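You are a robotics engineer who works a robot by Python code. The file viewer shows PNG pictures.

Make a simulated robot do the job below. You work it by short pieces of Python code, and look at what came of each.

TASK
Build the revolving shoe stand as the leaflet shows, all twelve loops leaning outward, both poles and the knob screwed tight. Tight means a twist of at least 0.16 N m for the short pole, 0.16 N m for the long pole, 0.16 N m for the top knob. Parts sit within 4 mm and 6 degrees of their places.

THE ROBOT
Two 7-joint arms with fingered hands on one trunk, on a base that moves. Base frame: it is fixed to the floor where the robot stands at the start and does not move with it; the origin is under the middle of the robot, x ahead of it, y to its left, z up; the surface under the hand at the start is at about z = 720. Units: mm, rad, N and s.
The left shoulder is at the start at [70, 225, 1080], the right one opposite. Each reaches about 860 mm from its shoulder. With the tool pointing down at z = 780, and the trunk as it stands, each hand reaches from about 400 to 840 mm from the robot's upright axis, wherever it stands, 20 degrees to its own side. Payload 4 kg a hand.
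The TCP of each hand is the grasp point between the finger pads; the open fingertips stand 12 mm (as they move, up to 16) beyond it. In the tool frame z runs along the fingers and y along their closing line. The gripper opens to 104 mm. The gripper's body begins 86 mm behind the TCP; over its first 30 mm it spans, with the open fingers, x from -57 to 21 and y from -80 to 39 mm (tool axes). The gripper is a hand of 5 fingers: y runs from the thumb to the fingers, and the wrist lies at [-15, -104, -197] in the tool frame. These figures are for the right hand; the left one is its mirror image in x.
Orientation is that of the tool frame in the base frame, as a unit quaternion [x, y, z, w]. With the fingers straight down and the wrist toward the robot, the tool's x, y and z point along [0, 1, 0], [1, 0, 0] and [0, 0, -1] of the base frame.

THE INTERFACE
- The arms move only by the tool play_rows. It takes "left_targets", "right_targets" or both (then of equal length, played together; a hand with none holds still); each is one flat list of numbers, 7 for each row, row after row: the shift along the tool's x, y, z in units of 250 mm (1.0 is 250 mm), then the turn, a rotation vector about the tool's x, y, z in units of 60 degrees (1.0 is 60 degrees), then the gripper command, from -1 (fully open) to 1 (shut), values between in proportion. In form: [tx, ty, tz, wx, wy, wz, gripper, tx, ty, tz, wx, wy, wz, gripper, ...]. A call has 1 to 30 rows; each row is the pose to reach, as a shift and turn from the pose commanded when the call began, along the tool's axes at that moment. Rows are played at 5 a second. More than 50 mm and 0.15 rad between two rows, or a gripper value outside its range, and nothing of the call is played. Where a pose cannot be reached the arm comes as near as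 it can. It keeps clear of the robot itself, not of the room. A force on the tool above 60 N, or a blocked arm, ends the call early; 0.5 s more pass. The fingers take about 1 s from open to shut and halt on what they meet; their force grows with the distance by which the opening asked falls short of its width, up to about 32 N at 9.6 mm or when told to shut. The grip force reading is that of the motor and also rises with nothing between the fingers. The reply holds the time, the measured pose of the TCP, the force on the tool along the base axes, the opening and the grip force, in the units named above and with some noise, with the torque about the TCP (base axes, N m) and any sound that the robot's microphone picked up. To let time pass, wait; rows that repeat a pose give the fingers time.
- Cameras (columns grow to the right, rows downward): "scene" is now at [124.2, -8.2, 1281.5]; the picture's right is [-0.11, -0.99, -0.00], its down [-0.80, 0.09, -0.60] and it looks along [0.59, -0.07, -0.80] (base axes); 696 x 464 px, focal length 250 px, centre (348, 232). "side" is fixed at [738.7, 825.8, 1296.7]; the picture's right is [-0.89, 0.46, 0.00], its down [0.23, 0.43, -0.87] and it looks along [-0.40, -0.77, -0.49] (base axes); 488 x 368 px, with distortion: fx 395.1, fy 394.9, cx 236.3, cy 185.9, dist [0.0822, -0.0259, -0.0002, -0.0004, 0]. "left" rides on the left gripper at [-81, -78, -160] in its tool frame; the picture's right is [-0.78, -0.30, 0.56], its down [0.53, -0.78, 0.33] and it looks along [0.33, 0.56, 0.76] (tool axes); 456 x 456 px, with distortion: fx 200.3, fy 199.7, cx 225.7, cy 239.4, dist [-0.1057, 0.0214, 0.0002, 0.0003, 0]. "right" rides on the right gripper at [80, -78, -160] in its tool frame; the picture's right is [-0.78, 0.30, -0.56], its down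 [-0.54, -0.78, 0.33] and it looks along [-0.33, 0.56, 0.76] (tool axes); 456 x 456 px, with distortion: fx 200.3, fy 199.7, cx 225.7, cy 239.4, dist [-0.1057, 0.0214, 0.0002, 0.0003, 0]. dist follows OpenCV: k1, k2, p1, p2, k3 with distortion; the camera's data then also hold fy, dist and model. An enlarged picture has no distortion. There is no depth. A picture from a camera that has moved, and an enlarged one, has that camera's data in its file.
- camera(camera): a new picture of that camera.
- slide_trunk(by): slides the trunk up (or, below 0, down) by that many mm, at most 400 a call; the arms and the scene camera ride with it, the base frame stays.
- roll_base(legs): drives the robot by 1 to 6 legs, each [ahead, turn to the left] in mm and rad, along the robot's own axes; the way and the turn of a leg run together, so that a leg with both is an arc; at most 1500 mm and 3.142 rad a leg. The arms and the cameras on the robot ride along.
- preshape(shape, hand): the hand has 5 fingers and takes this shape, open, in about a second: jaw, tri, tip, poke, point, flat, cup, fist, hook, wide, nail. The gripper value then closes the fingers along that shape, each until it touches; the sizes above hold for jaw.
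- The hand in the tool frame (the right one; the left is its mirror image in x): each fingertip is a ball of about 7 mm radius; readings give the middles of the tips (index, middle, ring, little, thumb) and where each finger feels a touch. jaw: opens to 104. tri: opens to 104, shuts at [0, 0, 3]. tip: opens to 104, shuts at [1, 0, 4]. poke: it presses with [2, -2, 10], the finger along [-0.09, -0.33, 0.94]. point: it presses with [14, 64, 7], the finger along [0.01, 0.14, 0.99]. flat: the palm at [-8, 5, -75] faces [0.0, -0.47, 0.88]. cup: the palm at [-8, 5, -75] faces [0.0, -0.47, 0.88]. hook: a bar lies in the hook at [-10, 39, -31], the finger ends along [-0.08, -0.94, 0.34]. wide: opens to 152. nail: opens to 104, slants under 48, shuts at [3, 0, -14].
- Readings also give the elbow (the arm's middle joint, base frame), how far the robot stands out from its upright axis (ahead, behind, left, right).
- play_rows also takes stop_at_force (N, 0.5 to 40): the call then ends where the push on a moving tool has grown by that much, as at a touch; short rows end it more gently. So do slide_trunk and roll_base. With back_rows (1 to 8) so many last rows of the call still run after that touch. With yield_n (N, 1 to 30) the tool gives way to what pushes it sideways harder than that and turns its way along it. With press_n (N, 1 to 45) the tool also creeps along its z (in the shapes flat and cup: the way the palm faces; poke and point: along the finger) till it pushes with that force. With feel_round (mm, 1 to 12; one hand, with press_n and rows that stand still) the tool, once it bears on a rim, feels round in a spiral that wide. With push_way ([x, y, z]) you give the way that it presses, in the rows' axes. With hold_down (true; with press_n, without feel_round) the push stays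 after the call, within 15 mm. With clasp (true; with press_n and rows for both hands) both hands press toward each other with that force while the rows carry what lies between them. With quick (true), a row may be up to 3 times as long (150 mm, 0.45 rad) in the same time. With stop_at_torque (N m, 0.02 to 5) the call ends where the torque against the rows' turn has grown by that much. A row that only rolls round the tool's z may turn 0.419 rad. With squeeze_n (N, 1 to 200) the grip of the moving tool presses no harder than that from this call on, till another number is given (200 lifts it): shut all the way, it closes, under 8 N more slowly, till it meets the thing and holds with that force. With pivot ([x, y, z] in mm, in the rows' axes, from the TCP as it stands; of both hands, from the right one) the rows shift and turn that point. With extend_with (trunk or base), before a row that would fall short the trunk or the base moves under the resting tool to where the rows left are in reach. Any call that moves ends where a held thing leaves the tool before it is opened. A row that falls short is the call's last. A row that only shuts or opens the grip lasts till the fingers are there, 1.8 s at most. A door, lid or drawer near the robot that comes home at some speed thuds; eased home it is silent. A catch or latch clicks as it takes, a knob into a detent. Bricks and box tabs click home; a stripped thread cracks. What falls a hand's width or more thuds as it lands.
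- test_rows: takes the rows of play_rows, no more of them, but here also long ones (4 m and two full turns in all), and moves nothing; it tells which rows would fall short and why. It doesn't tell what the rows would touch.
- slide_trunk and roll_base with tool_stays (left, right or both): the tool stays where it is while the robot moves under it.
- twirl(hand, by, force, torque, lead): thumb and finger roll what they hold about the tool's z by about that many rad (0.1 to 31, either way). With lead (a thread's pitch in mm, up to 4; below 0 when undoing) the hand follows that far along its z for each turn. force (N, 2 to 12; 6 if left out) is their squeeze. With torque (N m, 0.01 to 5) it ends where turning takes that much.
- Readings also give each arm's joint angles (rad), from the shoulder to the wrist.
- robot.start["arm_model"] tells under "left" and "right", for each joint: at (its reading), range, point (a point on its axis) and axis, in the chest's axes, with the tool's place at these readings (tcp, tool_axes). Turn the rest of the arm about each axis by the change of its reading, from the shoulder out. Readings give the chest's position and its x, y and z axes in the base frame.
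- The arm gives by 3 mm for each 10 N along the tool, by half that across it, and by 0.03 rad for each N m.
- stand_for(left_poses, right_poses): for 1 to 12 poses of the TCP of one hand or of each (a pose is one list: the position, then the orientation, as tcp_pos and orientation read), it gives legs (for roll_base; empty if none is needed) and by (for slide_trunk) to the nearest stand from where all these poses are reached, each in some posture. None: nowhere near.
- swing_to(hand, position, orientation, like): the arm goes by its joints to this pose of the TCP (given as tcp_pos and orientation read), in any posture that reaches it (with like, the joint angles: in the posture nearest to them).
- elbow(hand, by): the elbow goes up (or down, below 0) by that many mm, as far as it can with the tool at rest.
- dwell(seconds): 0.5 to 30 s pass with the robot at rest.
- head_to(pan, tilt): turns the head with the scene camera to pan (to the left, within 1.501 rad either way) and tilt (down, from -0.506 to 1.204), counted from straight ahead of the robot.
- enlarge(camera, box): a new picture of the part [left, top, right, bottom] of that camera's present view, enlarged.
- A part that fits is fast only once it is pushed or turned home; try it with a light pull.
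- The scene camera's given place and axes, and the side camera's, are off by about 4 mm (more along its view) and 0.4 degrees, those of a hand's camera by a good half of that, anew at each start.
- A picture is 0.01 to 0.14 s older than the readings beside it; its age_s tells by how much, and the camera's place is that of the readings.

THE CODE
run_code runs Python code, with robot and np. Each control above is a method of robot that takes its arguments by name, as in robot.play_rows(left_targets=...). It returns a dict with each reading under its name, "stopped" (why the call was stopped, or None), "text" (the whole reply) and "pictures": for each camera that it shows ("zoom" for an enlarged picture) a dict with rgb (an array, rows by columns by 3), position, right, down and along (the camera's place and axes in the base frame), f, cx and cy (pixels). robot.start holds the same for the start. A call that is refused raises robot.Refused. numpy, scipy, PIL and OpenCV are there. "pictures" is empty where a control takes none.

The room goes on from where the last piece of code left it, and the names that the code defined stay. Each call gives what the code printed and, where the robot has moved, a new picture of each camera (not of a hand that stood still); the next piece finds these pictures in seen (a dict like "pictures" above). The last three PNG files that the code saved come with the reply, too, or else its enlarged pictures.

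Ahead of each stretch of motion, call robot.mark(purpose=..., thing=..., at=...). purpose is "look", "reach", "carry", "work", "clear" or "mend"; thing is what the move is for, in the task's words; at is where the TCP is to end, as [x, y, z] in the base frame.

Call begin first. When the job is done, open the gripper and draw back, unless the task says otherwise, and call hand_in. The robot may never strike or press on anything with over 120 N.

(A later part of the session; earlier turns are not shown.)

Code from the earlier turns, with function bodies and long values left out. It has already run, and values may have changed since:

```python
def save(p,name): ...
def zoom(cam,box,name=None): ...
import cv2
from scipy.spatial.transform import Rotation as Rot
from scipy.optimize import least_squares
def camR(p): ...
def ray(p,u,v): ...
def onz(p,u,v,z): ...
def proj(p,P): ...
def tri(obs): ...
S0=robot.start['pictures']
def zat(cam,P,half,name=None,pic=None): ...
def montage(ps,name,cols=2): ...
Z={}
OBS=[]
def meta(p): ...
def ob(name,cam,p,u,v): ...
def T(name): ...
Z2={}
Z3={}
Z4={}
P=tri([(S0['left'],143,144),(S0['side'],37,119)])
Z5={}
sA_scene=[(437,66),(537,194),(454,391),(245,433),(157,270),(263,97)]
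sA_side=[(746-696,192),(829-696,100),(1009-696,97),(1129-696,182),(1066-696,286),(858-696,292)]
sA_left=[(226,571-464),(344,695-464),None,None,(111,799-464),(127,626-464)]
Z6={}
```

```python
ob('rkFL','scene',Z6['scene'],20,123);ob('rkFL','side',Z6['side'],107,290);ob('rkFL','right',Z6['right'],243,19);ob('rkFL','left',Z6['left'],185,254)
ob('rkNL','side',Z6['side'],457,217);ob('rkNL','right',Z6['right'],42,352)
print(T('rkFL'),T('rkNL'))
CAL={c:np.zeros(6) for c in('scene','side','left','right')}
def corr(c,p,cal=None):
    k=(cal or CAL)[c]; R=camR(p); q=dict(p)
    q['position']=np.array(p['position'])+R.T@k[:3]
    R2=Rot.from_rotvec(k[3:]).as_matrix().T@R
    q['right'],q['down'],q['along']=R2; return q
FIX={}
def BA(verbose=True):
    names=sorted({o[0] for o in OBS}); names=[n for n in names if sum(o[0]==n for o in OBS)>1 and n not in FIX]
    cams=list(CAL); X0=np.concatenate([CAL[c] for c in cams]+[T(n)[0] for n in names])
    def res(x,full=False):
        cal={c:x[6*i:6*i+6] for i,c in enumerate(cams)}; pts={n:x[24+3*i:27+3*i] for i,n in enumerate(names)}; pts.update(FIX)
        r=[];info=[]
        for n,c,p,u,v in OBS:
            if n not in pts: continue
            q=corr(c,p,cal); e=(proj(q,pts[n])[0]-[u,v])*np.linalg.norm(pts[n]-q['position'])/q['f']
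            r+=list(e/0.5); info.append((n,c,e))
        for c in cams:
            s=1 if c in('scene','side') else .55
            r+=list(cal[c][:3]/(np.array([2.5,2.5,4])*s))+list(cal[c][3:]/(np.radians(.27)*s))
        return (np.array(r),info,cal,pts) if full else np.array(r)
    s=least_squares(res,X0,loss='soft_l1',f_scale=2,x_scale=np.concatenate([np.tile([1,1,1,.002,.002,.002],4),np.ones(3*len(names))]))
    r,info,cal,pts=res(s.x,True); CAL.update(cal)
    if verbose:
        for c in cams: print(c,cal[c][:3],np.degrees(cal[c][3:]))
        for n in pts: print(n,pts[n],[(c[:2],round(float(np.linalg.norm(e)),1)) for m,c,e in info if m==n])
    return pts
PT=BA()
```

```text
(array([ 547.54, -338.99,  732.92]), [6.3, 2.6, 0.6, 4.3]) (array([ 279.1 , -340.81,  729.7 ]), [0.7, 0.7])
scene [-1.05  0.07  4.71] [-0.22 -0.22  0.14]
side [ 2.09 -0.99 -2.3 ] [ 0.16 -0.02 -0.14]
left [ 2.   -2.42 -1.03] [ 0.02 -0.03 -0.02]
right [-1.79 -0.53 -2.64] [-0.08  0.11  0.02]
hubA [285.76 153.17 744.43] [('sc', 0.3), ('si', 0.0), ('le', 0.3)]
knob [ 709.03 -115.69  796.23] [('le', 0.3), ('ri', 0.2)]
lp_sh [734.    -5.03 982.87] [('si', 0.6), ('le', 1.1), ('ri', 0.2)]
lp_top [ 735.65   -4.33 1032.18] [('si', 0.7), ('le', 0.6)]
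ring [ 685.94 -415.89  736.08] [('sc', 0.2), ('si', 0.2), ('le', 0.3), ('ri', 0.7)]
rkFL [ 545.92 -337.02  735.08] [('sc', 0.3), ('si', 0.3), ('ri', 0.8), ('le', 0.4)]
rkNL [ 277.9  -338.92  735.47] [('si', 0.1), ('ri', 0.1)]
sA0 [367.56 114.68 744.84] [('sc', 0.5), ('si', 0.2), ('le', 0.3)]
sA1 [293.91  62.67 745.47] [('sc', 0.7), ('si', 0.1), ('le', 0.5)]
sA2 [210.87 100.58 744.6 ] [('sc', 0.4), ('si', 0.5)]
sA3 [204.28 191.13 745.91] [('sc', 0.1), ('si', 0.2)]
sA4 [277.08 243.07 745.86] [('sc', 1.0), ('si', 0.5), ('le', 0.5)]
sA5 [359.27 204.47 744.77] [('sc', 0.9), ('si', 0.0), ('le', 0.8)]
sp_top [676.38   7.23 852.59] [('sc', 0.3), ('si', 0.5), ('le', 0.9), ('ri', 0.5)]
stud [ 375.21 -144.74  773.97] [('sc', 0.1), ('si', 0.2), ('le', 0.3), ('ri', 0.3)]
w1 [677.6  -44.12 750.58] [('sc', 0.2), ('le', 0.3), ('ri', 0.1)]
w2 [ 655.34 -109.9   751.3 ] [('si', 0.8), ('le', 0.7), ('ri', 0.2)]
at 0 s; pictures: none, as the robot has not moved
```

```python
def C(c,p): return corr(c,p)
def onaxis(p,u,v,xy):
    # height and radial distance of the closest approach of a pixel ray to a vertical axis
    o,d=ray(p,u,v); t=((np.array(xy[:2])-o[:2])@d[:2])/(d[:2]@d[:2]); X=o+t*d
    return round(X[2],1),round(float(np.linalg.norm(X[:2]-xy[:2])),1)
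def circ(p,pts,z):
    X=np.array([onz(p,u,v,z)[:2] for u,v in pts]); A=np.c_[2*X,np.ones(len(X))]; s=np.linalg.lstsq(A,(X**2).sum(1),rcond=None)[0]
    return s[:2],np.sqrt(s[2]+s[:2]@s[:2])
st=PT['stud']; ps=C('side',Z['side'])
print('boss top',onaxis(ps,251,201,st),'edge',onaxis(ps,213,203,st),onaxis(ps,289,200,st),'bottom',onaxis(ps,215,238,st),onaxis(ps,291,236,st),'stud',onaxis(ps,239,185,st),onaxis(ps,261,185,st))
sp=PT['sp_top']; ps=C('side',Z2['side'])
print('sp', [onaxis(ps,u,v,sp) for u,v in [(231,156),(263,153),(234,210),(281,204),(250,294),(298,289),(232,140),(252,138)]])
lp=PT['lp_top']; ps=C('left',Z5['left'])
print('lp',[onaxis(ps,u,v,lp) for u,v in [(716-488,254),(748-488,221),(793-488,335),(838-488,278),(677-488,216),(697-488,190)]])
ps=C('scene',Z3['scene'])
print('ring out',circ(ps,[(281,200),(450,228),(345,159),(385,271)],736),'in',circ(ps,[(310,205),(421,224),(352,178),(378,251)],736))
ps=C('scene',Z2['scene'])
print('washer out',circ(ps,[(281,275),(370,275),(325,243),(325,307)],750.5),'in',circ(ps,[(307,274),(343,274),(325,261),(325,287)],750.5), onaxis(ps,325,319,PT['w1'][:2]+[-21,1]))
ps=C('scene',Z4['scene'])
print('hub',circ(ps,[(307,236),(395,228),(357,188),(346,278)],745),'in',circ(ps,[(334,233),(368,230),(353,214),(349,250)],745))
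ps=C('side',Z4['side'])
for u,v in [(822,285),(884,306),(897,292),(834,274),(832,288),(880,302),(886,294),(838,281)]: print(onz(ps,u-696,v,745))
print(onaxis(ps,886-696,356,onz(ps,884-696,306,745)))
print(np.linalg.norm(np.array([PT['sA%d'%i]-PT['hubA'] for i in range(6)])[:,:2],axis=1),[np.degrees(np.arctan2(*(PT['sA%d'%i]-PT['hubA'])[1::-1])) for i in range(6)])
a=zoom('scene',[478,215,508,248]); b=zoom('side',[130,135,165,165]); c=zoom('right',[160,245,195,280]); d=zoom('side',[150,130,185,158])
montage([a,b,c,d],'a.png')
Z7=dict(a=a,b=b,c=c,d=d)
```

```text
boss top (np.float64(758.2), 0.3) edge (np.float64(758.4), 17.6) (np.float64(757.8), 18.2) bottom (np.float64(739.5), 17.8) (np.float64(738.3), 18.3) stud (np.float64(767.0), 4.9) (np.float64(766.4), 5.4)
sp [(np.float64(837.1), 8.2), (np.float64(835.2), 8.0), (np.float64(803.7), 12.4), (np.float64(801.3), 11.9), (np.float64(747.6), 13.5), (np.float64(743.7), 11.9), (np.float64(846.6), 6.0), (np.float64(845.5), 4.0)]
lp [(np.float64(1017.0), 6.7), (np.float64(1014.9), 7.6), (np.float64(983.4), 12.1), (np.float64(982.3), 12.2), (np.float64(1031.8), 5.0), (np.float64(1031.4), 4.9)]
ring out (array([ 686.57, -416.18]), np.float64(27.97285323906369)) in (array([ 686.48, -416.24]), np.float64(18.30339488269904))
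washer out (array([677.44, -44.17]), np.float64(19.882211790083964)) in (array([677.82, -43.98]), np.float64(8.064624714203132)) (np.float64(744.0), 1.3)
hub (array([285.4 , 152.72]), np.float64(21.14022406092105)) in (array([285.46, 152.78]), np.float64(8.322140259774434))
[370.94 193.21 745.  ]
[354.45 218.47 745.  ]
[344.38 212.57 745.  ]
[362.36 188.68 745.  ]
[368.12 197.09 745.  ]
[354.55 215.26 745.  ]
[349.36 211.59 745.  ]
[363.3  193.92 745.  ]
(np.float64(717.8), 1.8)
[90.4  90.87 91.52 89.9  90.32 89.64] [np.float64(-25.20015856649985), np.float64(-84.85765696632492), np.float64(-144.9231820058407), np.float64(155.02285670320362), np.float64(95.5195993412911), np.float64(34.9094248813634)]
at 0 s; pictures: a.png
```

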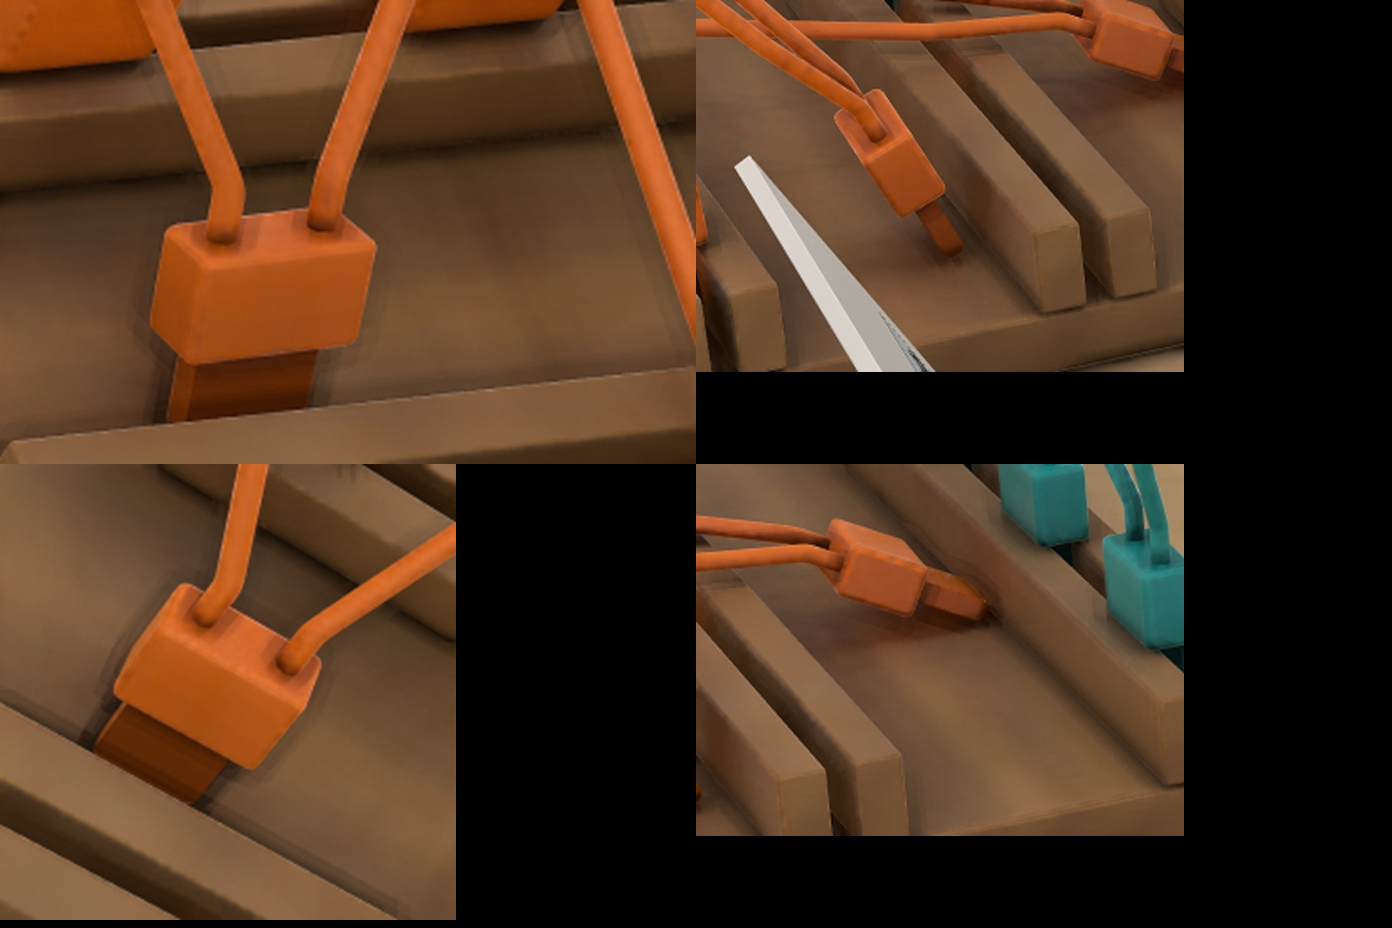

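```python
pa,pb,pc,pd=C('scene',Z7['a']),C('side',Z7['b']),C('right',Z7['c']),C('side',Z7['d'])
cor=[(pa,(1,1,1),(166,226)),(pa,(1,-1,1),(347,208)),(pa,(-1,-1,1),(377,243)),(pa,(-1,1,1),(203,261)),(pa,(-1,1,0),(186,365)),(pa,(-1,-1,0),(360,343)),(pa,(1,1,0),(150,320)),
(pc,(1,1,1),(187,118)),(pc,(1,-1,1),(322,195)),(pc,(-1,-1,1),(305,245)),(pc,(-1,1,1),(163,168)),(pc,(-1,1,0),(112,228)),(pc,(-1,-1,0),(252,307)),
(pb,(1,1,1),(170,152)),(pb,(-1,1,1),(216,133)),(pb,(-1,1,0),(250,193)),(pb,(1,1,0),(204,218)),(pb,(1,-1,1),(138,110)),(pb,(-1,-1,1),(181,89))]
def f(x):
    R=Rot.from_rotvec(x[3:6]).as_matrix()
    return np.concatenate([proj(p,x[:3]+R@(np.array(k)*[x[6]/2,x[7]/2,x[8]]))[0]-uv for p,k,uv in cor])
s=least_squares(f,[450,-380,760,0,.5,0,14,30,20]); print(s.x,np.abs(s.fun).max(),Rot.from_rotvec(s.x[3:6]).as_euler('ZYX',degrees=True))
L5=(s.x[:3],Rot.from_rotvec(s.x[3:6]).as_matrix())
def onplane(p,u,v,P,n):
    o,d=ray(p,u,v); return o+d*((P-o)@n)/(d@n)
def loc(L,X): return L[1].T@(X-L[0])
for uv in [(259,254),(267,243),(250,252),(219,211),(238,203),(182,135),(172,108)]: print(uv,loc(L5,onplane(pb,*uv,L5[0]+L5[1][:,1]*(11 if uv[1]>150 else 8),L5[1][:,1])))
for uv in [(128,240),(230,297),(97,280),(195,338)]: print(uv,loc(L5,onplane(pc,*uv,L5[0]-L5[1][:,0]*3,L5[1][:,0])))
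Z8=dict(a=zoom('scene',[455,140,560,250]),b=zoom('side',[78,78,165,160]),c=zoom('right',[160,185,270,295]))
montage([Z8['a'],Z8['b'],Z8['c']],'a.png')
```

```text
[ 446.1  -391.74  758.02   -0.08    0.38   -0.04   13.11   30.31   20.93] 7.76455999259565 [-3.42 21.72 -5.05]
(259, 254) [ -0.7   11.   -20.94]
(267, 243) [ -4.04  11.   -19.17]
(250, 252) [  1.1   11.   -19.02]
(219, 211) [ 2.61 11.   -3.27]
(238, 203) [-2.82 11.   -3.97]
(182, 135) [ 0.73  8.   20.61]
(172, 108) [-0.63  8.   29.12]
(128, 240) [-3.   11.26 -4.49]
(230, 297) [ -3.   -10.85  -4.42]
(97, 280) [ -3.    11.38 -18.12]
(195, 338) [ -3.   -10.56 -18.99]
at 0 s; pictures: a.png
```

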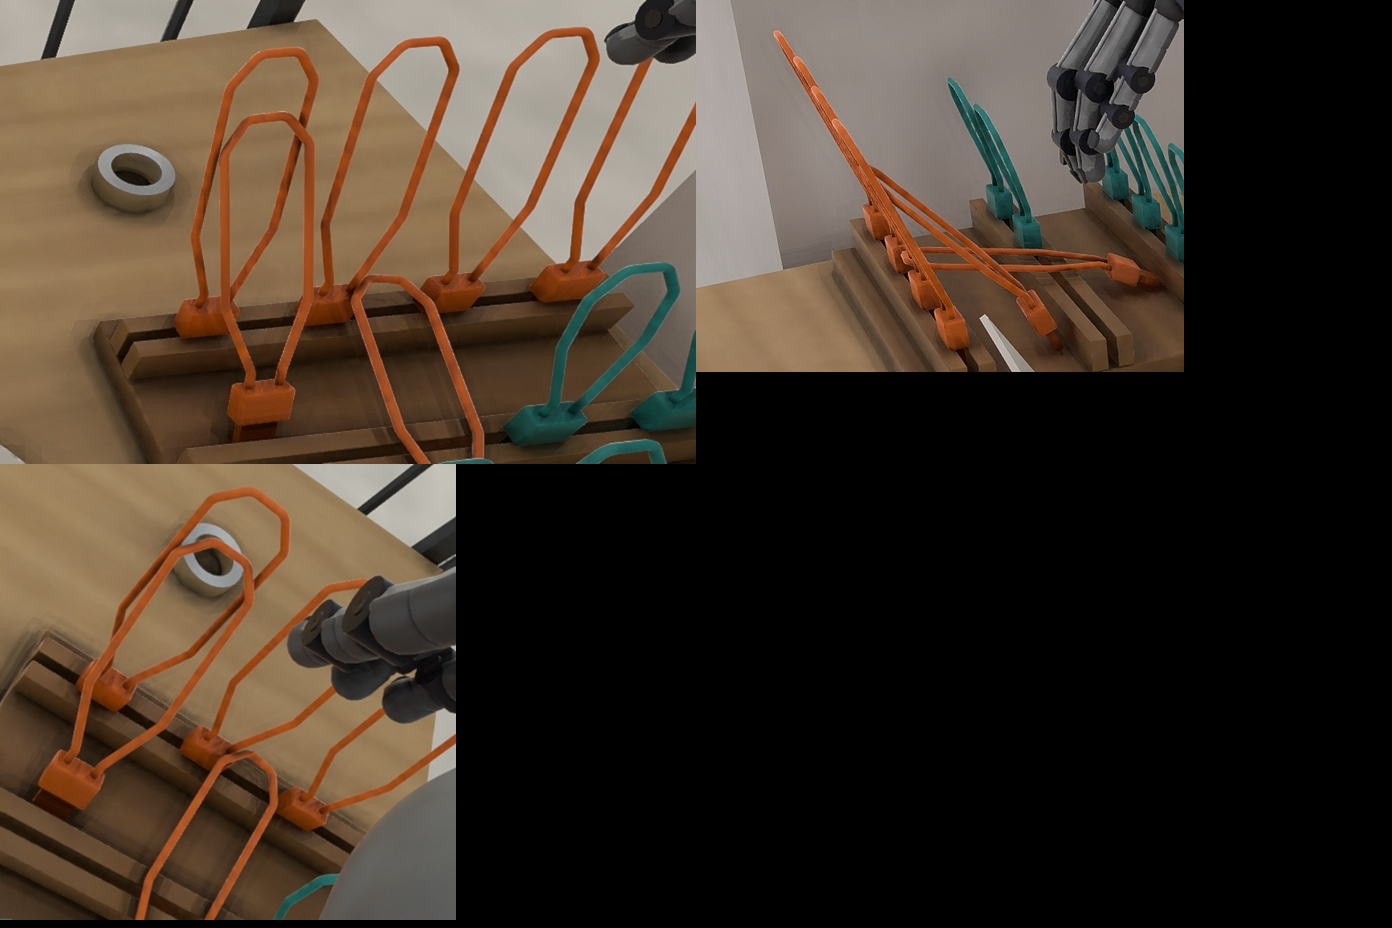

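```python
qa,qb,qc=C('scene',Z8['a']),C('side',Z8['b']),C('right',Z8['c'])
def wire(w):
    lean,s1,s2,s3,h,h2=w; sa,ca=np.sin(lean),np.cos(lean)
    half=[(0,8,21),(0,8,29),(s1*sa,h,29+s1*ca),(s2*sa,h,29+s2*ca),(s3*sa,h2,29+s3*ca)]
    return np.array(half+[(a,-b,c) for a,b,c in half[::-1]],float)
o5=[(qa,1,(249,372)),(qa,2,(226,305)),(qa,3,(225,155)),(qa,4,(250,119)),(qa,5,(290,116)),(qa,6,(310,145)),(qa,7,(308,298)),(qa,8,(283,370)),
(qc,1,(75,283)),(qc,2,(87,212)),(qc,3,(179,85)),(qc,4,(210,77)),(qc,5,(242,98)),(qc,6,(249,136)),(qc,7,(162,264)),(qc,8,(102,301)),(qb,5,(177,169))]
o1=[(qa,1,(202,293)),(qa,2,(197,236)),(qa,3,(228,88)),(qa,4,(256,53)),(qa,5,(298,51)),(qa,6,(316,78)),(qa,7,(272,228)),(qc,2,(121,142)),(qc,3,(213,34)),(qc,4,(249,27)),(qc,5,(286,52)),(qc,6,(285,88)),(qc,7,(192,190)),(qb,0,(255,314)),(qb,4,(141,121))]
def f2(x):
    W=wire(x[12:]); R=Rot.from_rotvec(x[3:6]).as_matrix(); R1=Rot.from_rotvec(x[9:12]).as_matrix()
    r=[(proj(p,x[:3]+R@(np.array(k)*[6.55,15.15,20.9]))[0]-uv)/3 for p,k,uv in cor]
    r+=[proj(p,x[:3]+R@W[i])[0]-uv for p,i,uv in o5]+[proj(p,x[6:9]+R1@W[i])[0]-uv for p,i,uv in o1]
    return np.concatenate(r)
s2=least_squares(f2,list(s.x[:6])+[510,-385,760,0,0,0,.3,45,140,160,25,11],loss='soft_l1'); x=s2.x
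print(x,np.degrees(x[12]),np.abs(s2.fun).max()); print(Rot.from_rotvec(x[3:6]).as_euler('ZYX',degrees=True),Rot.from_rotvec(x[9:12]).as_euler('ZYX',degrees=True))
print(wire(x[12:]))
WO=x[12:].copy()
Z9=dict(a=zoom('scene',[495,195,670,305]),b=zoom('side',[115,88,195,160]),c=zoom('right',[125,270,285,385]))
montage([Z9['a'],Z9['b'],Z9['c']],'a.png')
```

```text
[ 445.8  -391.59  758.66   -0.09    0.42   -0.04  512.   -382.18  762.49   -0.01    0.1    -0.      0.26   42.08  129.89  146.13   24.06   10.74] 15.05905335988642 9.735450456166518
[-3.85 23.83 -5.99] [-0.2   5.88 -0.53]
[[  0.     8.    21.  ]
 [  0.     8.    29.  ]
 [ 10.93  24.06  69.64]
 [ 33.75  24.06 154.43]
 [ 37.97  10.74 170.11]
 [ 37.97 -10.74 170.11]
 [ 33.75 -24.06 154.43]
 [ 10.93 -24.06  69.64]
 [  0.    -8.    29.  ]
 [  0.    -8.    21.  ]]
at 0 s; pictures: a.png
```

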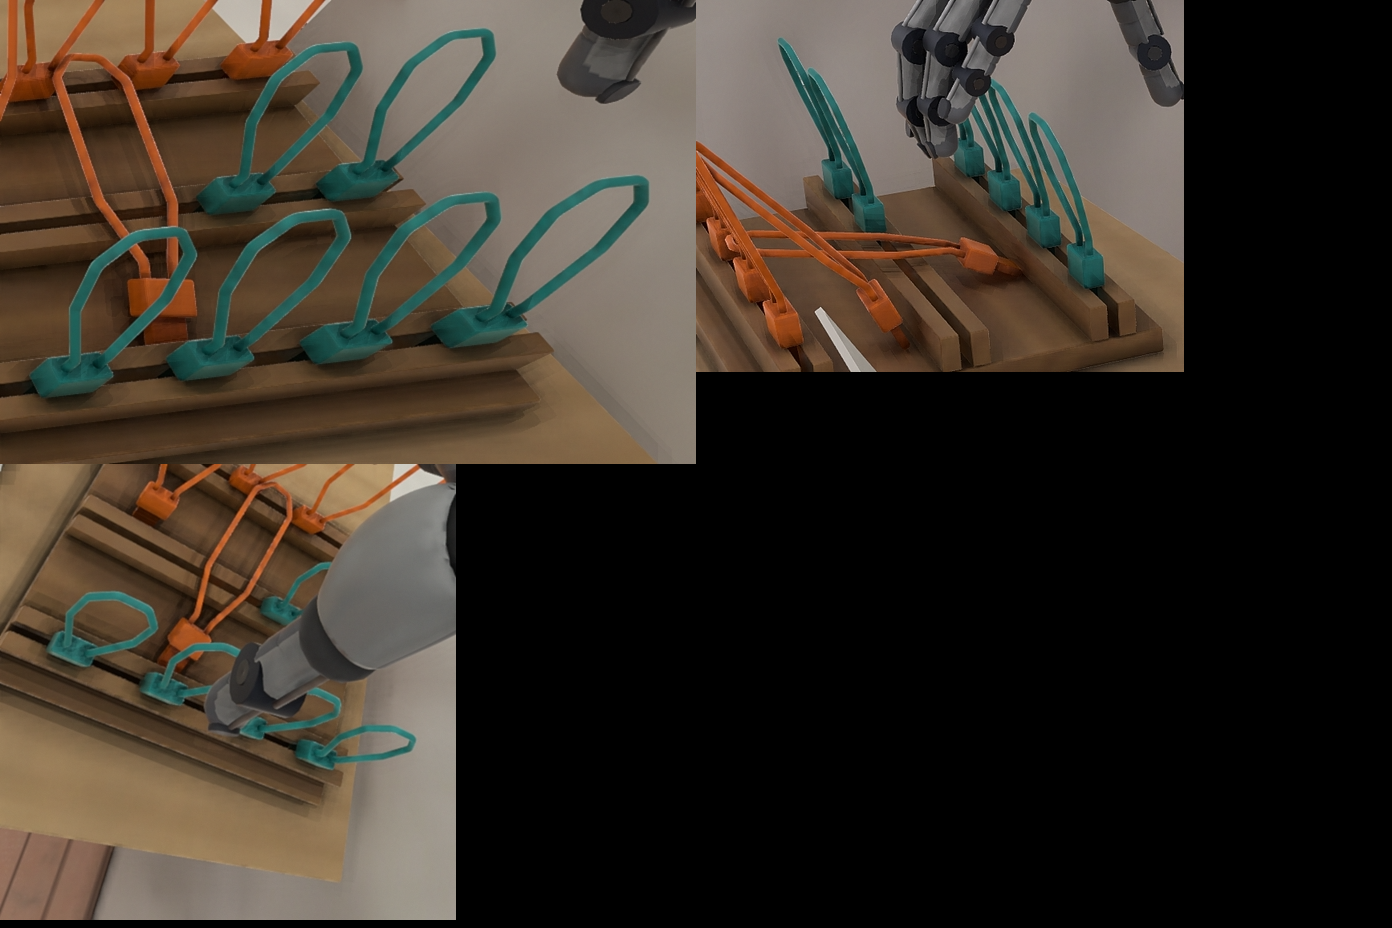

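```python
from scipy import ndimage as ndi
def cmask(p,col):
    h=cv2.cvtColor(np.asarray(p['rgb']).astype('uint8'),cv2.COLOR_RGB2HSV).astype(int)
    if col=='o': m=(h[...,0]<=13)&(h[...,0]>=4)&(h[...,1]>165)&(h[...,2]>105)
    elif col=='t': m=(h[...,0]>75)&(h[...,0]<100)&(h[...,1]>90)&(h[...,2]>35)
    elif col=='r': m=((h[...,0]<4)|(h[...,0]>172))&(h[...,1]>130)&(h[...,2]>60)
    return m
def sdf(m):
    m=ndi.binary_closing(m,iterations=1)
    return ndi.gaussian_filter(ndi.distance_transform_edt(~m)-ndi.distance_transform_edt(m),0.8)
def dens(W,step=4):
    o=[]
    for a,b in zip(W[:-1],W[1:]):
        n=max(2,int(np.linalg.norm(b-a)/step)); o+=[a+(b-a)*t for t in np.arange(n)/n]
    return np.array(o+[W[-1]])
def boxedges(lo,hi):
    c=np.array([[x,y,z] for x in(lo[0],hi[0]) for y in(lo[1],hi[1]) for z in(lo[2],hi[2])],float)
    return [(c[i],c[j]) for i in range(8) for j in range(i) if np.sum(c[i]!=c[j])==1]
def loopsegs(w):
    W=wire(w); return list(zip(W[:-1],W[1:]))+boxedges((-7,-16,0),(7,16,22))+boxedges((-3,-11,-20),(3,11,0))
def draw(p,segs,col=(255,255,0),im=None,sc=1):
    if im is None:
        im=np.asarray(p['rgb']).astype('uint8').copy()
        if sc!=1: im=cv2.resize(im,None,fx=sc,fy=sc,interpolation=cv2.INTER_CUBIC)
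    for a,b in segs:
        if min((a-p['position'])@p['along'],(b-p['position'])@p['along'])<5: continue
        uv=(proj(p,[a,b])+.5)*sc-.5
        if np.abs(uv).max()>2e4: continue
        cv2.line(im,tuple(np.round(uv[0]*16).astype(int).tolist()),tuple(np.round(uv[1]*16).astype(int).tolist()),col,1,cv2.LINE_AA,4)
    return im
def xf(L,segs): return [(L[0]+L[1]@a,L[0]+L[1]@b) for a,b in segs]
def fitloop(L,w,views,fitw=False,prior=(30,.5)):
    R0=L[1]
    def res(x):
        ww=np.r_[w[0],x[6:]] if fitw else w
        Wd=np.concatenate([np.linspace(a,b,n,endpoint=False) for a,b,n in zip(wire(ww)[:-1],wire(ww)[1:],(2,10,14,5,5,5,14,10,2))])[2:-1]
        X=L[0]+x[:3]+Wd@(Rot.from_rotvec(x[3:6]).as_matrix()@R0).T; r=[]
        for p,D in views:
            uv=proj(p,X); dep=(X-p['position'])@p['along']
            d=ndi.map_coordinates(D,[uv[:,1],uv[:,0]],order=1,mode='nearest')*dep/p['f']+2.6
            ok=(uv[:,0]>2)&(uv[:,1]>2)&(uv[:,0]<D.shape[1]-3)&(uv[:,1]<D.shape[0]-3)
            r.append(np.where(ok,np.maximum(d,0),0.5))
        r.append(x[:3]/prior[0]); r.append(x[3:6]/prior[1])
        return np.concatenate(r)
    x=np.r_[np.zeros(6),w[1:]] if fitw else np.zeros(6)
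    for fs in (3,1,.7):
        s=least_squares(res,x,loss='cauchy',f_scale=fs,x_scale=np.r_[1,1,1,.01,.01,.01,np.ones(len(x)-6)],diff_step=None); x=s.x
    out=(L[0]+x[:3],Rot.from_rotvec(x[3:6]).as_matrix()@R0)
    return (out,np.r_[w[0],x[6:]],np.median(np.abs(s.fun))) if fitw else (out,np.median(np.abs(s.fun)))
def E(y,p,r): return Rot.from_euler('ZYX',[y,p,r],degrees=True).as_matrix()
def eul(R): return Rot.from_matrix(R).as_euler('ZYX',degrees=True)
ta,tb,tc=C('scene',Z9['a']),C('side',Z9['b']),C('right',Z9['c'])
print([onz(ta,u,v,784) for u,v in [(88,361),(226,344),(358,328),(488,314),(253,180),(372,167)]])
print([onz(qa,u,v,784) for u,v in [(215,302),(339,291),(461,278),(582,268)]])
print(tri([(ta,160,232),(tb,1036-696,116),(tc,114,596-464)]))
print(tri([(ta,160,279),(tb,962-696,247),(tc,196,624-464)]),tri([(ta,88,60),(tb,733-696,243),(tc,274,487-464)]))
```

```text
[array([ 314.13, -388.54,  784.  ]), array([ 315.16, -467.56,  784.  ]), array([ 316.01, -544.57,  784.  ]), array([ 315.87, -621.11,  784.  ]), array([ 415.25, -547.7 ,  784.  ]), array([ 416.1 , -625.47,  784.  ])]
[array([ 515.34, -383.74,  784.  ]), array([ 515.17, -463.83,  784.  ]), array([ 516.74, -544.82,  784.  ]), array([ 515.99, -625.08,  784.  ])]
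(array([ 336.67, -373.9 ,  881.94]), [4.9, 4.6, 5.4])
(array([ 368.85, -472.66,  762.98]), [2.1, 0.4, 1.9]) (array([ 516.45, -488.55,  788.2 ]), [4.7, 1.9, 4.2])
at 0 s; pictures: none, as the robot has not moved
```

```python
def cz(cam,P,halfmm,name=None):
    pic=C(cam,robot.camera(camera=cam)['pictures'][cam]); P=np.array(P,float)
    dep=(P-pic['position'])@pic['along']; half=max(halfmm*pic['f']/dep,12); H,W=pic['rgb'].shape[:2]
    half=min(half,H/2-1)
    return C(cam,zat(cam,P,half,name,pic))
LO={'O1':([512,-382,762],E(0,6,0)),'O2':([513,-463,762],E(0,6,0)),'O3':([514,-544,762],E(0,6,0)),'O4':([514,-625,762],E(0,6,0)),
'O5':(x[:3],E(-3.85,23.8,-6)),'O6':([350,-471,752],E(-4,66,0)),
'T1':([312,-388,762],E(0,6,0)),'T2':([313,-467,762],E(0,6,0)),'T3':([314,-545,762],E(0,6,0)),'T4':([314,-622,762],E(0,6,0)),'T5':([413,-547,762],E(0,6,0)),'T6':([414,-625,762],E(0,6,0))}
LO={k:(np.array(a,float),b) for k,(a,b) in LO.items()}
WT=np.array([WO[0],28,72,88,24,10.7])
def viewsfor(L,col,cams,half=110):
    P=L[0]+L[1]@[15,0,80 if col=='o' else 55]; V=[]
    for c in cams:
        p=cz(c,P,half); V.append((p,sdf(cmask(p,col))))
    return V
ims=[]
V=viewsfor(LO['T1'],'t',['scene','side','right'],80)
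L,WT,e=fitloop(LO['T1'],WT,V,True); print(L[0],eul(L[1]),WT,e); LO['T1']=L
montage([draw(p,xf(L,loopsegs(WT))) for p,D in V],'a.png')
V=viewsfor(LO['O6'],'o',['scene','side','right'])
L,e=fitloop(LO['O6'],WO,V); print(L[0],eul(L[1]),e); LO['O6']=L
montage([draw(p,xf(L,loopsegs(WO))) for p,D in V],'b.png')
```

```text
[ 310.84 -383.64  763.84] [ 0.65  2.12 -0.06] [ 0.26 38.92 70.47 86.79 23.97 10.82] 0.5689072501033146
[ 349.4  -473.45  751.56] [ 5.07 65.37 11.71] 0.38041845259649465
at 0 s; pictures: a.png, b.png
```

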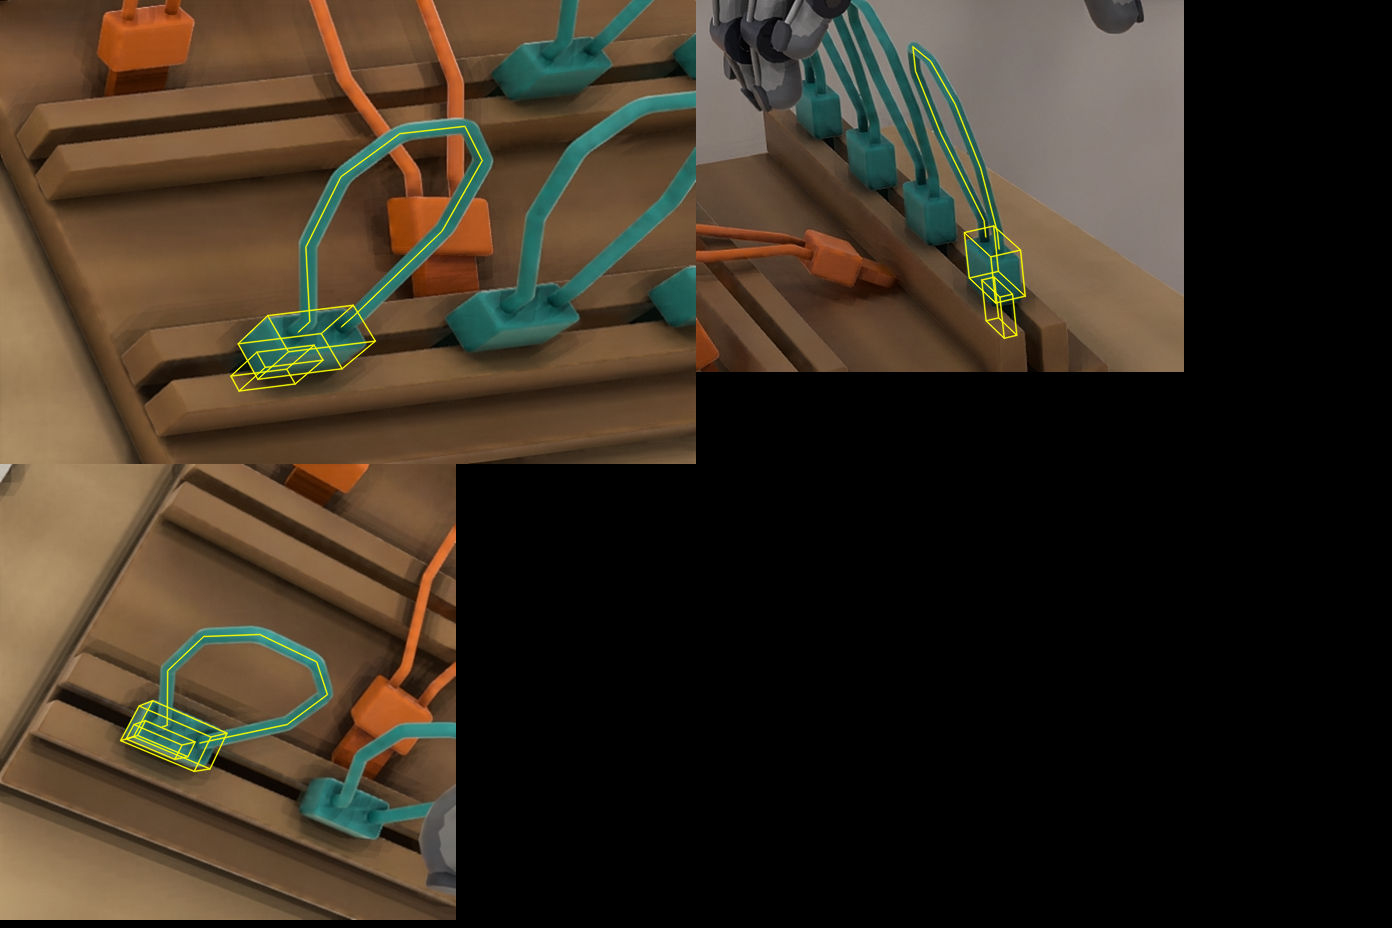

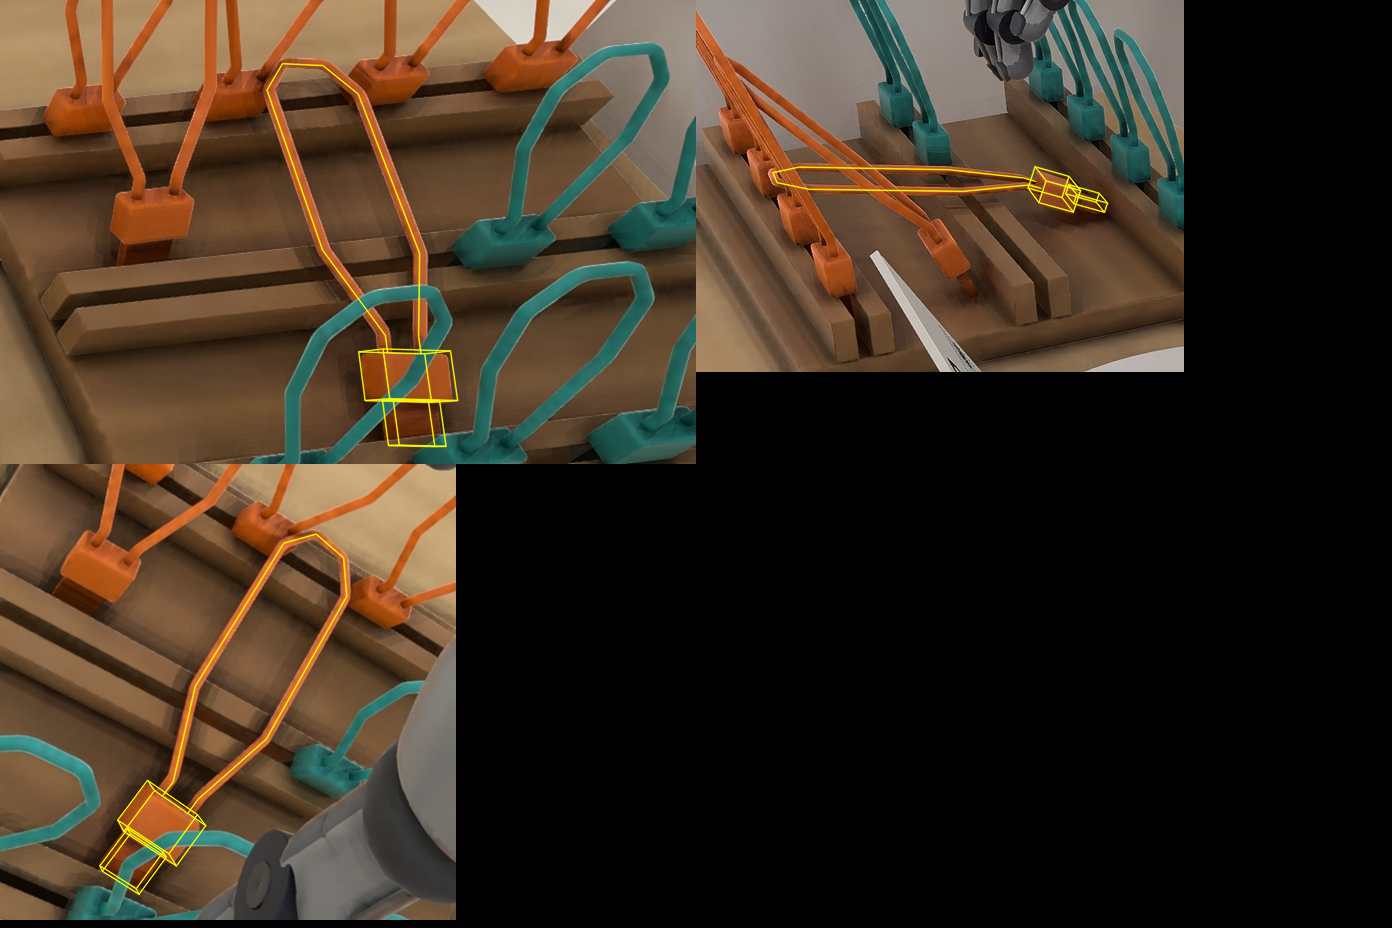

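```python
WT=np.array([WO[0],41,72,88.5,24,10.8])
for k in LO:
    col='o' if k[0]=='O' else 't'; w=WO if col=='o' else WT
    if k[0]=='T': LO[k]=(LO[k][0]+([0,3,0] if k!='T1' else 0),E(0,2.5,0))
    V=viewsfor(LO[k],col,['scene','side','right'],110 if col=='o' else 80)
    L,e=fitloop(LO[k],w,V,prior=(6,.08)); LO[k]=L; print(k,L[0],eul(L[1]),round(e,2))
segs=sum([xf(LO[k],loopsegs(WO if k[0]=='O' else WT)) for k in LO],[])
p=C('scene',zoom('scene',[440,135,670,315])); p2=C('side',zoom('side',[75,75,205,175]))
montage([draw(p,segs,sc=1.5),draw(p2,segs,sc=1.8)],'a.png',1)
a=zoom('side',[130,0,260,125]); b=zoom('scene',[556,70,696,230]); montage([a,b],'b.png')
```

```text
O1 [ 511.14 -381.37  762.37] [-0.25  6.05 -0.27] 0.46
O2 [ 510.19 -459.81  762.23] [-0.01  7.27  1.4 ] 0.39
O3 [ 510.47 -539.46  762.13] [0.08 6.59 2.05] 0.42
O4 [ 512.14 -622.62  759.73] [ 1.1   4.64 -0.31] 0.95
O5 [ 444.91 -391.32  758.64] [-2.26 26.14 -4.22] 0.44
O6 [ 349.22 -473.41  751.58] [ 5.79 65.32 12.43] 0.42
T1 [ 310.51 -383.49  762.38] [0.54 1.99 0.02] 0.56
T2 [ 311.45 -464.02  762.26] [ 0.51  1.96 -0.23] 0.59
T3 [ 312.08 -544.34  761.98] [ 0.85  2.06 -0.01] 0.56
T4 [ 312.82 -623.53  762.66] [ 0.61  1.9  -0.39] 0.37
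T5 [ 412.22 -542.8   762.17] [0.49 2.1  0.12] 0.36
T6 [ 412.93 -623.77  762.47] [ 0.61  2.06 -0.45] 0.44
at 0 s; pictures: a.png, b.png
```

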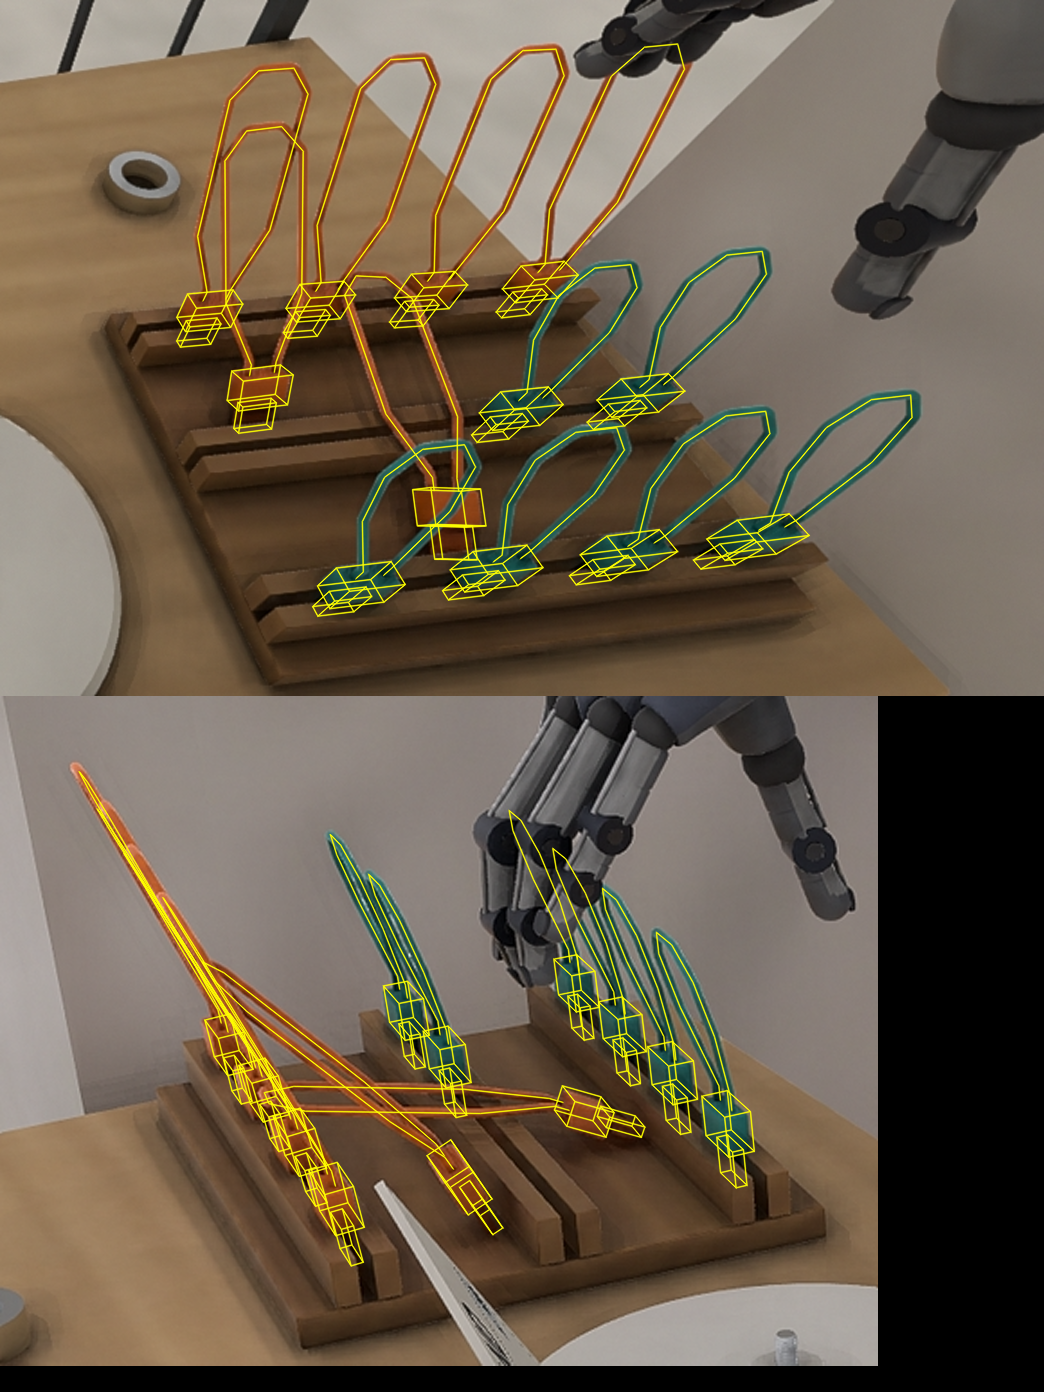

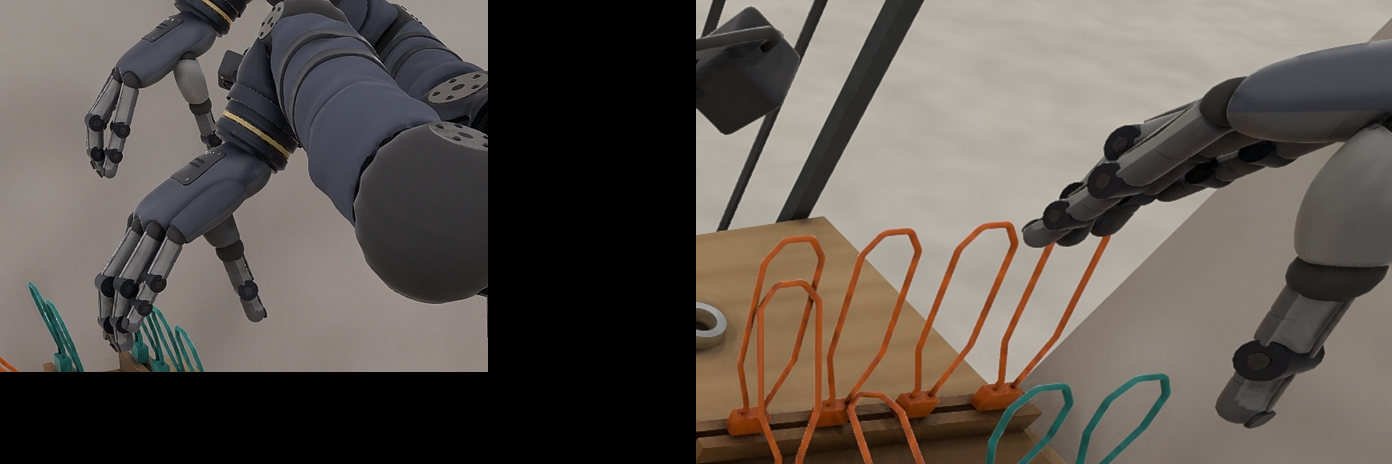

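```python
sc,sd,rc,lc=[C(c,S0[c]) for c in('scene','side','right','left')]
print('wall floor',onz(sc,510,358,0),onz(sc,523,385,0),onz(rc,161,383,0),onz(rc,141,455,0))
print('table',[onz(sc,u,v,720) for u,v in [(498,145),(664,315),(57,449),(283,177),(400,385),(104,290)]])
print('leaflet',onz(sc,291,268,720),onz(sc,117,279,720),onz(sc,294,211,720),tri([(sc,271,140),(sd,132,148)]))
print('rail',tri([(sc,553,48),(rc,334,172)]), tri([(sc,489,145),(rc,262,207)]))
print('wall edge',[ (lambda o,d:o+d*(-800-o[1])/d[1])(*ray(sc,u,v)) for u,v in [(565,187),(612,148)]])
print('block',onz(C('scene',Z2['scene']),125,353,742),onz(C('scene',Z2['scene']),630,375,742),onz(C('scene',Z2['scene']),627,178,742),onz(C('scene',Z2['scene']),166,159,742))
AM=robot.start['arm_model']
def fk(h,q,chest=(np.zeros(3),np.eye(3)),full=False):
    m=AM[h]; R=np.eye(3); t=np.zeros(3); pts=[]; axs=[]
    for i in range(7):
        p=np.array(m['point'][i]); a=np.array(m['axis'][i]); pts.append(R@p+t); axs.append(R@a)
        Ri=Rot.from_rotvec(a/np.linalg.norm(a)*(q[i]-m['at'][i])).as_matrix()
        t=t+R@(p-Ri@p); R=R@Ri
    c,Rc=chest
    P=c+Rc@(R@np.array(m['tcp'])+t); O=Rc@R@np.array(m['tool_axes']).T
    if full: return P,O,np.array(pts)@Rc.T+c,np.array(axs)@Rc.T
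    return P,O
st0=robot.start
ch=(np.array(st0['chest position']),np.array(st0['chest axes']).T)
for h in('left','right'):
    P,O,pts,axs=fk(h,st0[h+'_joint angles'],ch,True); print(P,st0[h+'_tcp_pos']); print((pts-P)@O, axs@O)
a=zoom('side',[0,0,488,368]); save(a,'a.png')
```

```text
wall floor [ 257.05 -769.24    0.  ] [ 149.21 -773.02    0.  ] [ 116.95 -774.98    0.  ] [-194.25 -817.2    -0.  ]
table [array([ 869.29, -647.72,  720.  ]), array([ 227.84, -720.5 ,  720.  ]), array([136.31, 491.76, 720.  ]), array([784.19, 138.85, 720.  ]), array([ 162.77, -108.74,  720.  ]), array([430.69, 545.89, 720.  ])]
leaflet [439.49 104.4  720.  ] [457.32 527.45 720.  ] [629.57 100.07 720.  ] (array([588.01,  98.54, 983.34]), [0.2, 0.2])
rail (array([ 854.96, -641.25, 1023.61]), [4.3, 4.3]) (array([ 868.26, -612.87,  720.06]), [3.0, 3.0])
wall edge [array([ 662.54, -800.  ,  686.56]), array([ 640.41, -800.  ,  854.18])]
block [648.21  45.81 742.  ] [ 610.43 -168.12  742.  ] [ 734.29 -191.7   742.  ] [773.09  23.34 742.  ]
[438.1  -62.04 995.38] [436.4, -60.9, 995.8]
[[ 217.26 -366.55  -84.31]
 [ 287.26 -366.48  -84.44]
 [ 301.39 -270.09 -101.54]
 [ 315.14  -42.93 -145.96]
 [ 216.12  -49.75 -165.67]
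 [  15.   -104.39 -197.25]
 [  15.    -71.27 -153.27]] [[-1.   -0.    0.  ]
 [-0.   -0.17 -0.98]
 [-0.14 -0.97  0.17]
 [-0.2   0.2   0.96]
 [ 0.95  0.26  0.15]
 [ 0.12 -0.79  0.6 ]
 [-0.   -0.6  -0.8 ]]
[ 342.23 -377.51 1054.83] [340.2, -377.4, 1055.1]
[[ 223.01 -270.42  -24.84]
 [ 153.01 -270.56  -24.75]
 [  58.54 -298.19  -35.79]
 [-164.96 -346.91  -73.71]
 [-127.94 -264.85 -119.95]
 [ -14.96 -104.49 -197.29]
 [ -15.03  -71.39 -153.29]] [[-1.   -0.    0.  ]
 [ 0.   -0.38  0.93]
 [-0.95 -0.28 -0.11]
 [ 0.26 -0.56 -0.79]
 [ 0.54  0.76 -0.37]
 [-0.84  0.43 -0.33]
 [-0.    0.6   0.8 ]]
at 0 s; pictures: a.png
```

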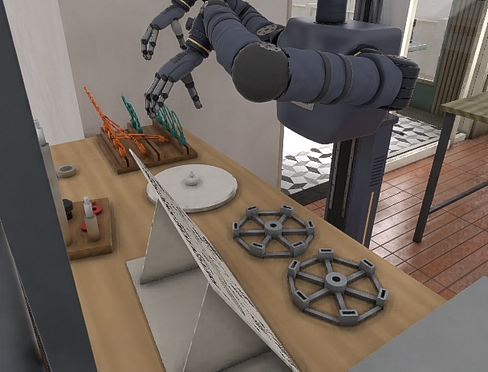

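```python
for h in('right',):
    P,O,pts,axs=fk(h,[0,0,0,0.035,0,0,0],full=True); print(pts,axs,P)
    print(np.linalg.norm(pts[5]-pts[1]),np.linalg.norm(pts[3]-pts[1]),np.linalg.norm(pts[5]-pts[3]))
    for q4 in (0.035,.2,.4,.6,2.5): print(q4,np.linalg.norm(np.subtract(*fk(h,[0,0,0,q4,0,0,0],full=True)[2][[5,1]])))
a=C('side',zoom('side',[270,40,430,260]))
kb=np.array([715,-114,775]); Zk={c:cz(c,kb,45) for c in('scene','side','left','right')}
montage([Zk[c] for c in Zk],'b.png')
Zb={c:cz(c,[240,345,745],115) for c in('scene','side')}
montage([Zb['scene'],Zb['side'],a],'a.png')
```

```text
[[  69.9  -154.8     0.1 ]
 [  69.89 -224.8     0.11]
 [  69.86 -224.87  -98.95]
 [  89.9  -224.95 -329.94]
 [  73.39 -224.95 -429.79]
 [  80.87 -224.96 -640.52]
 [  82.73 -225.   -695.55]] [[ 0.   -1.    0.  ]
 [-1.   -0.   -0.  ]
 [ 0.   -0.   -1.  ]
 [-0.   -1.    0.  ]
 [ 0.04 -0.   -1.  ]
 [-0.   -1.    0.  ]
 [ 0.04 -0.   -1.  ]] [  53.34 -210.01 -862.08]
640.7204653530194 330.65942353185653 310.7042590403876
0.035 640.7204653530194
0.2 640.9086413408209
0.4 635.2995844214353
0.6 623.3492242527037
2.5 240.45779959152065
at 0 s; pictures: b.png, a.png
```

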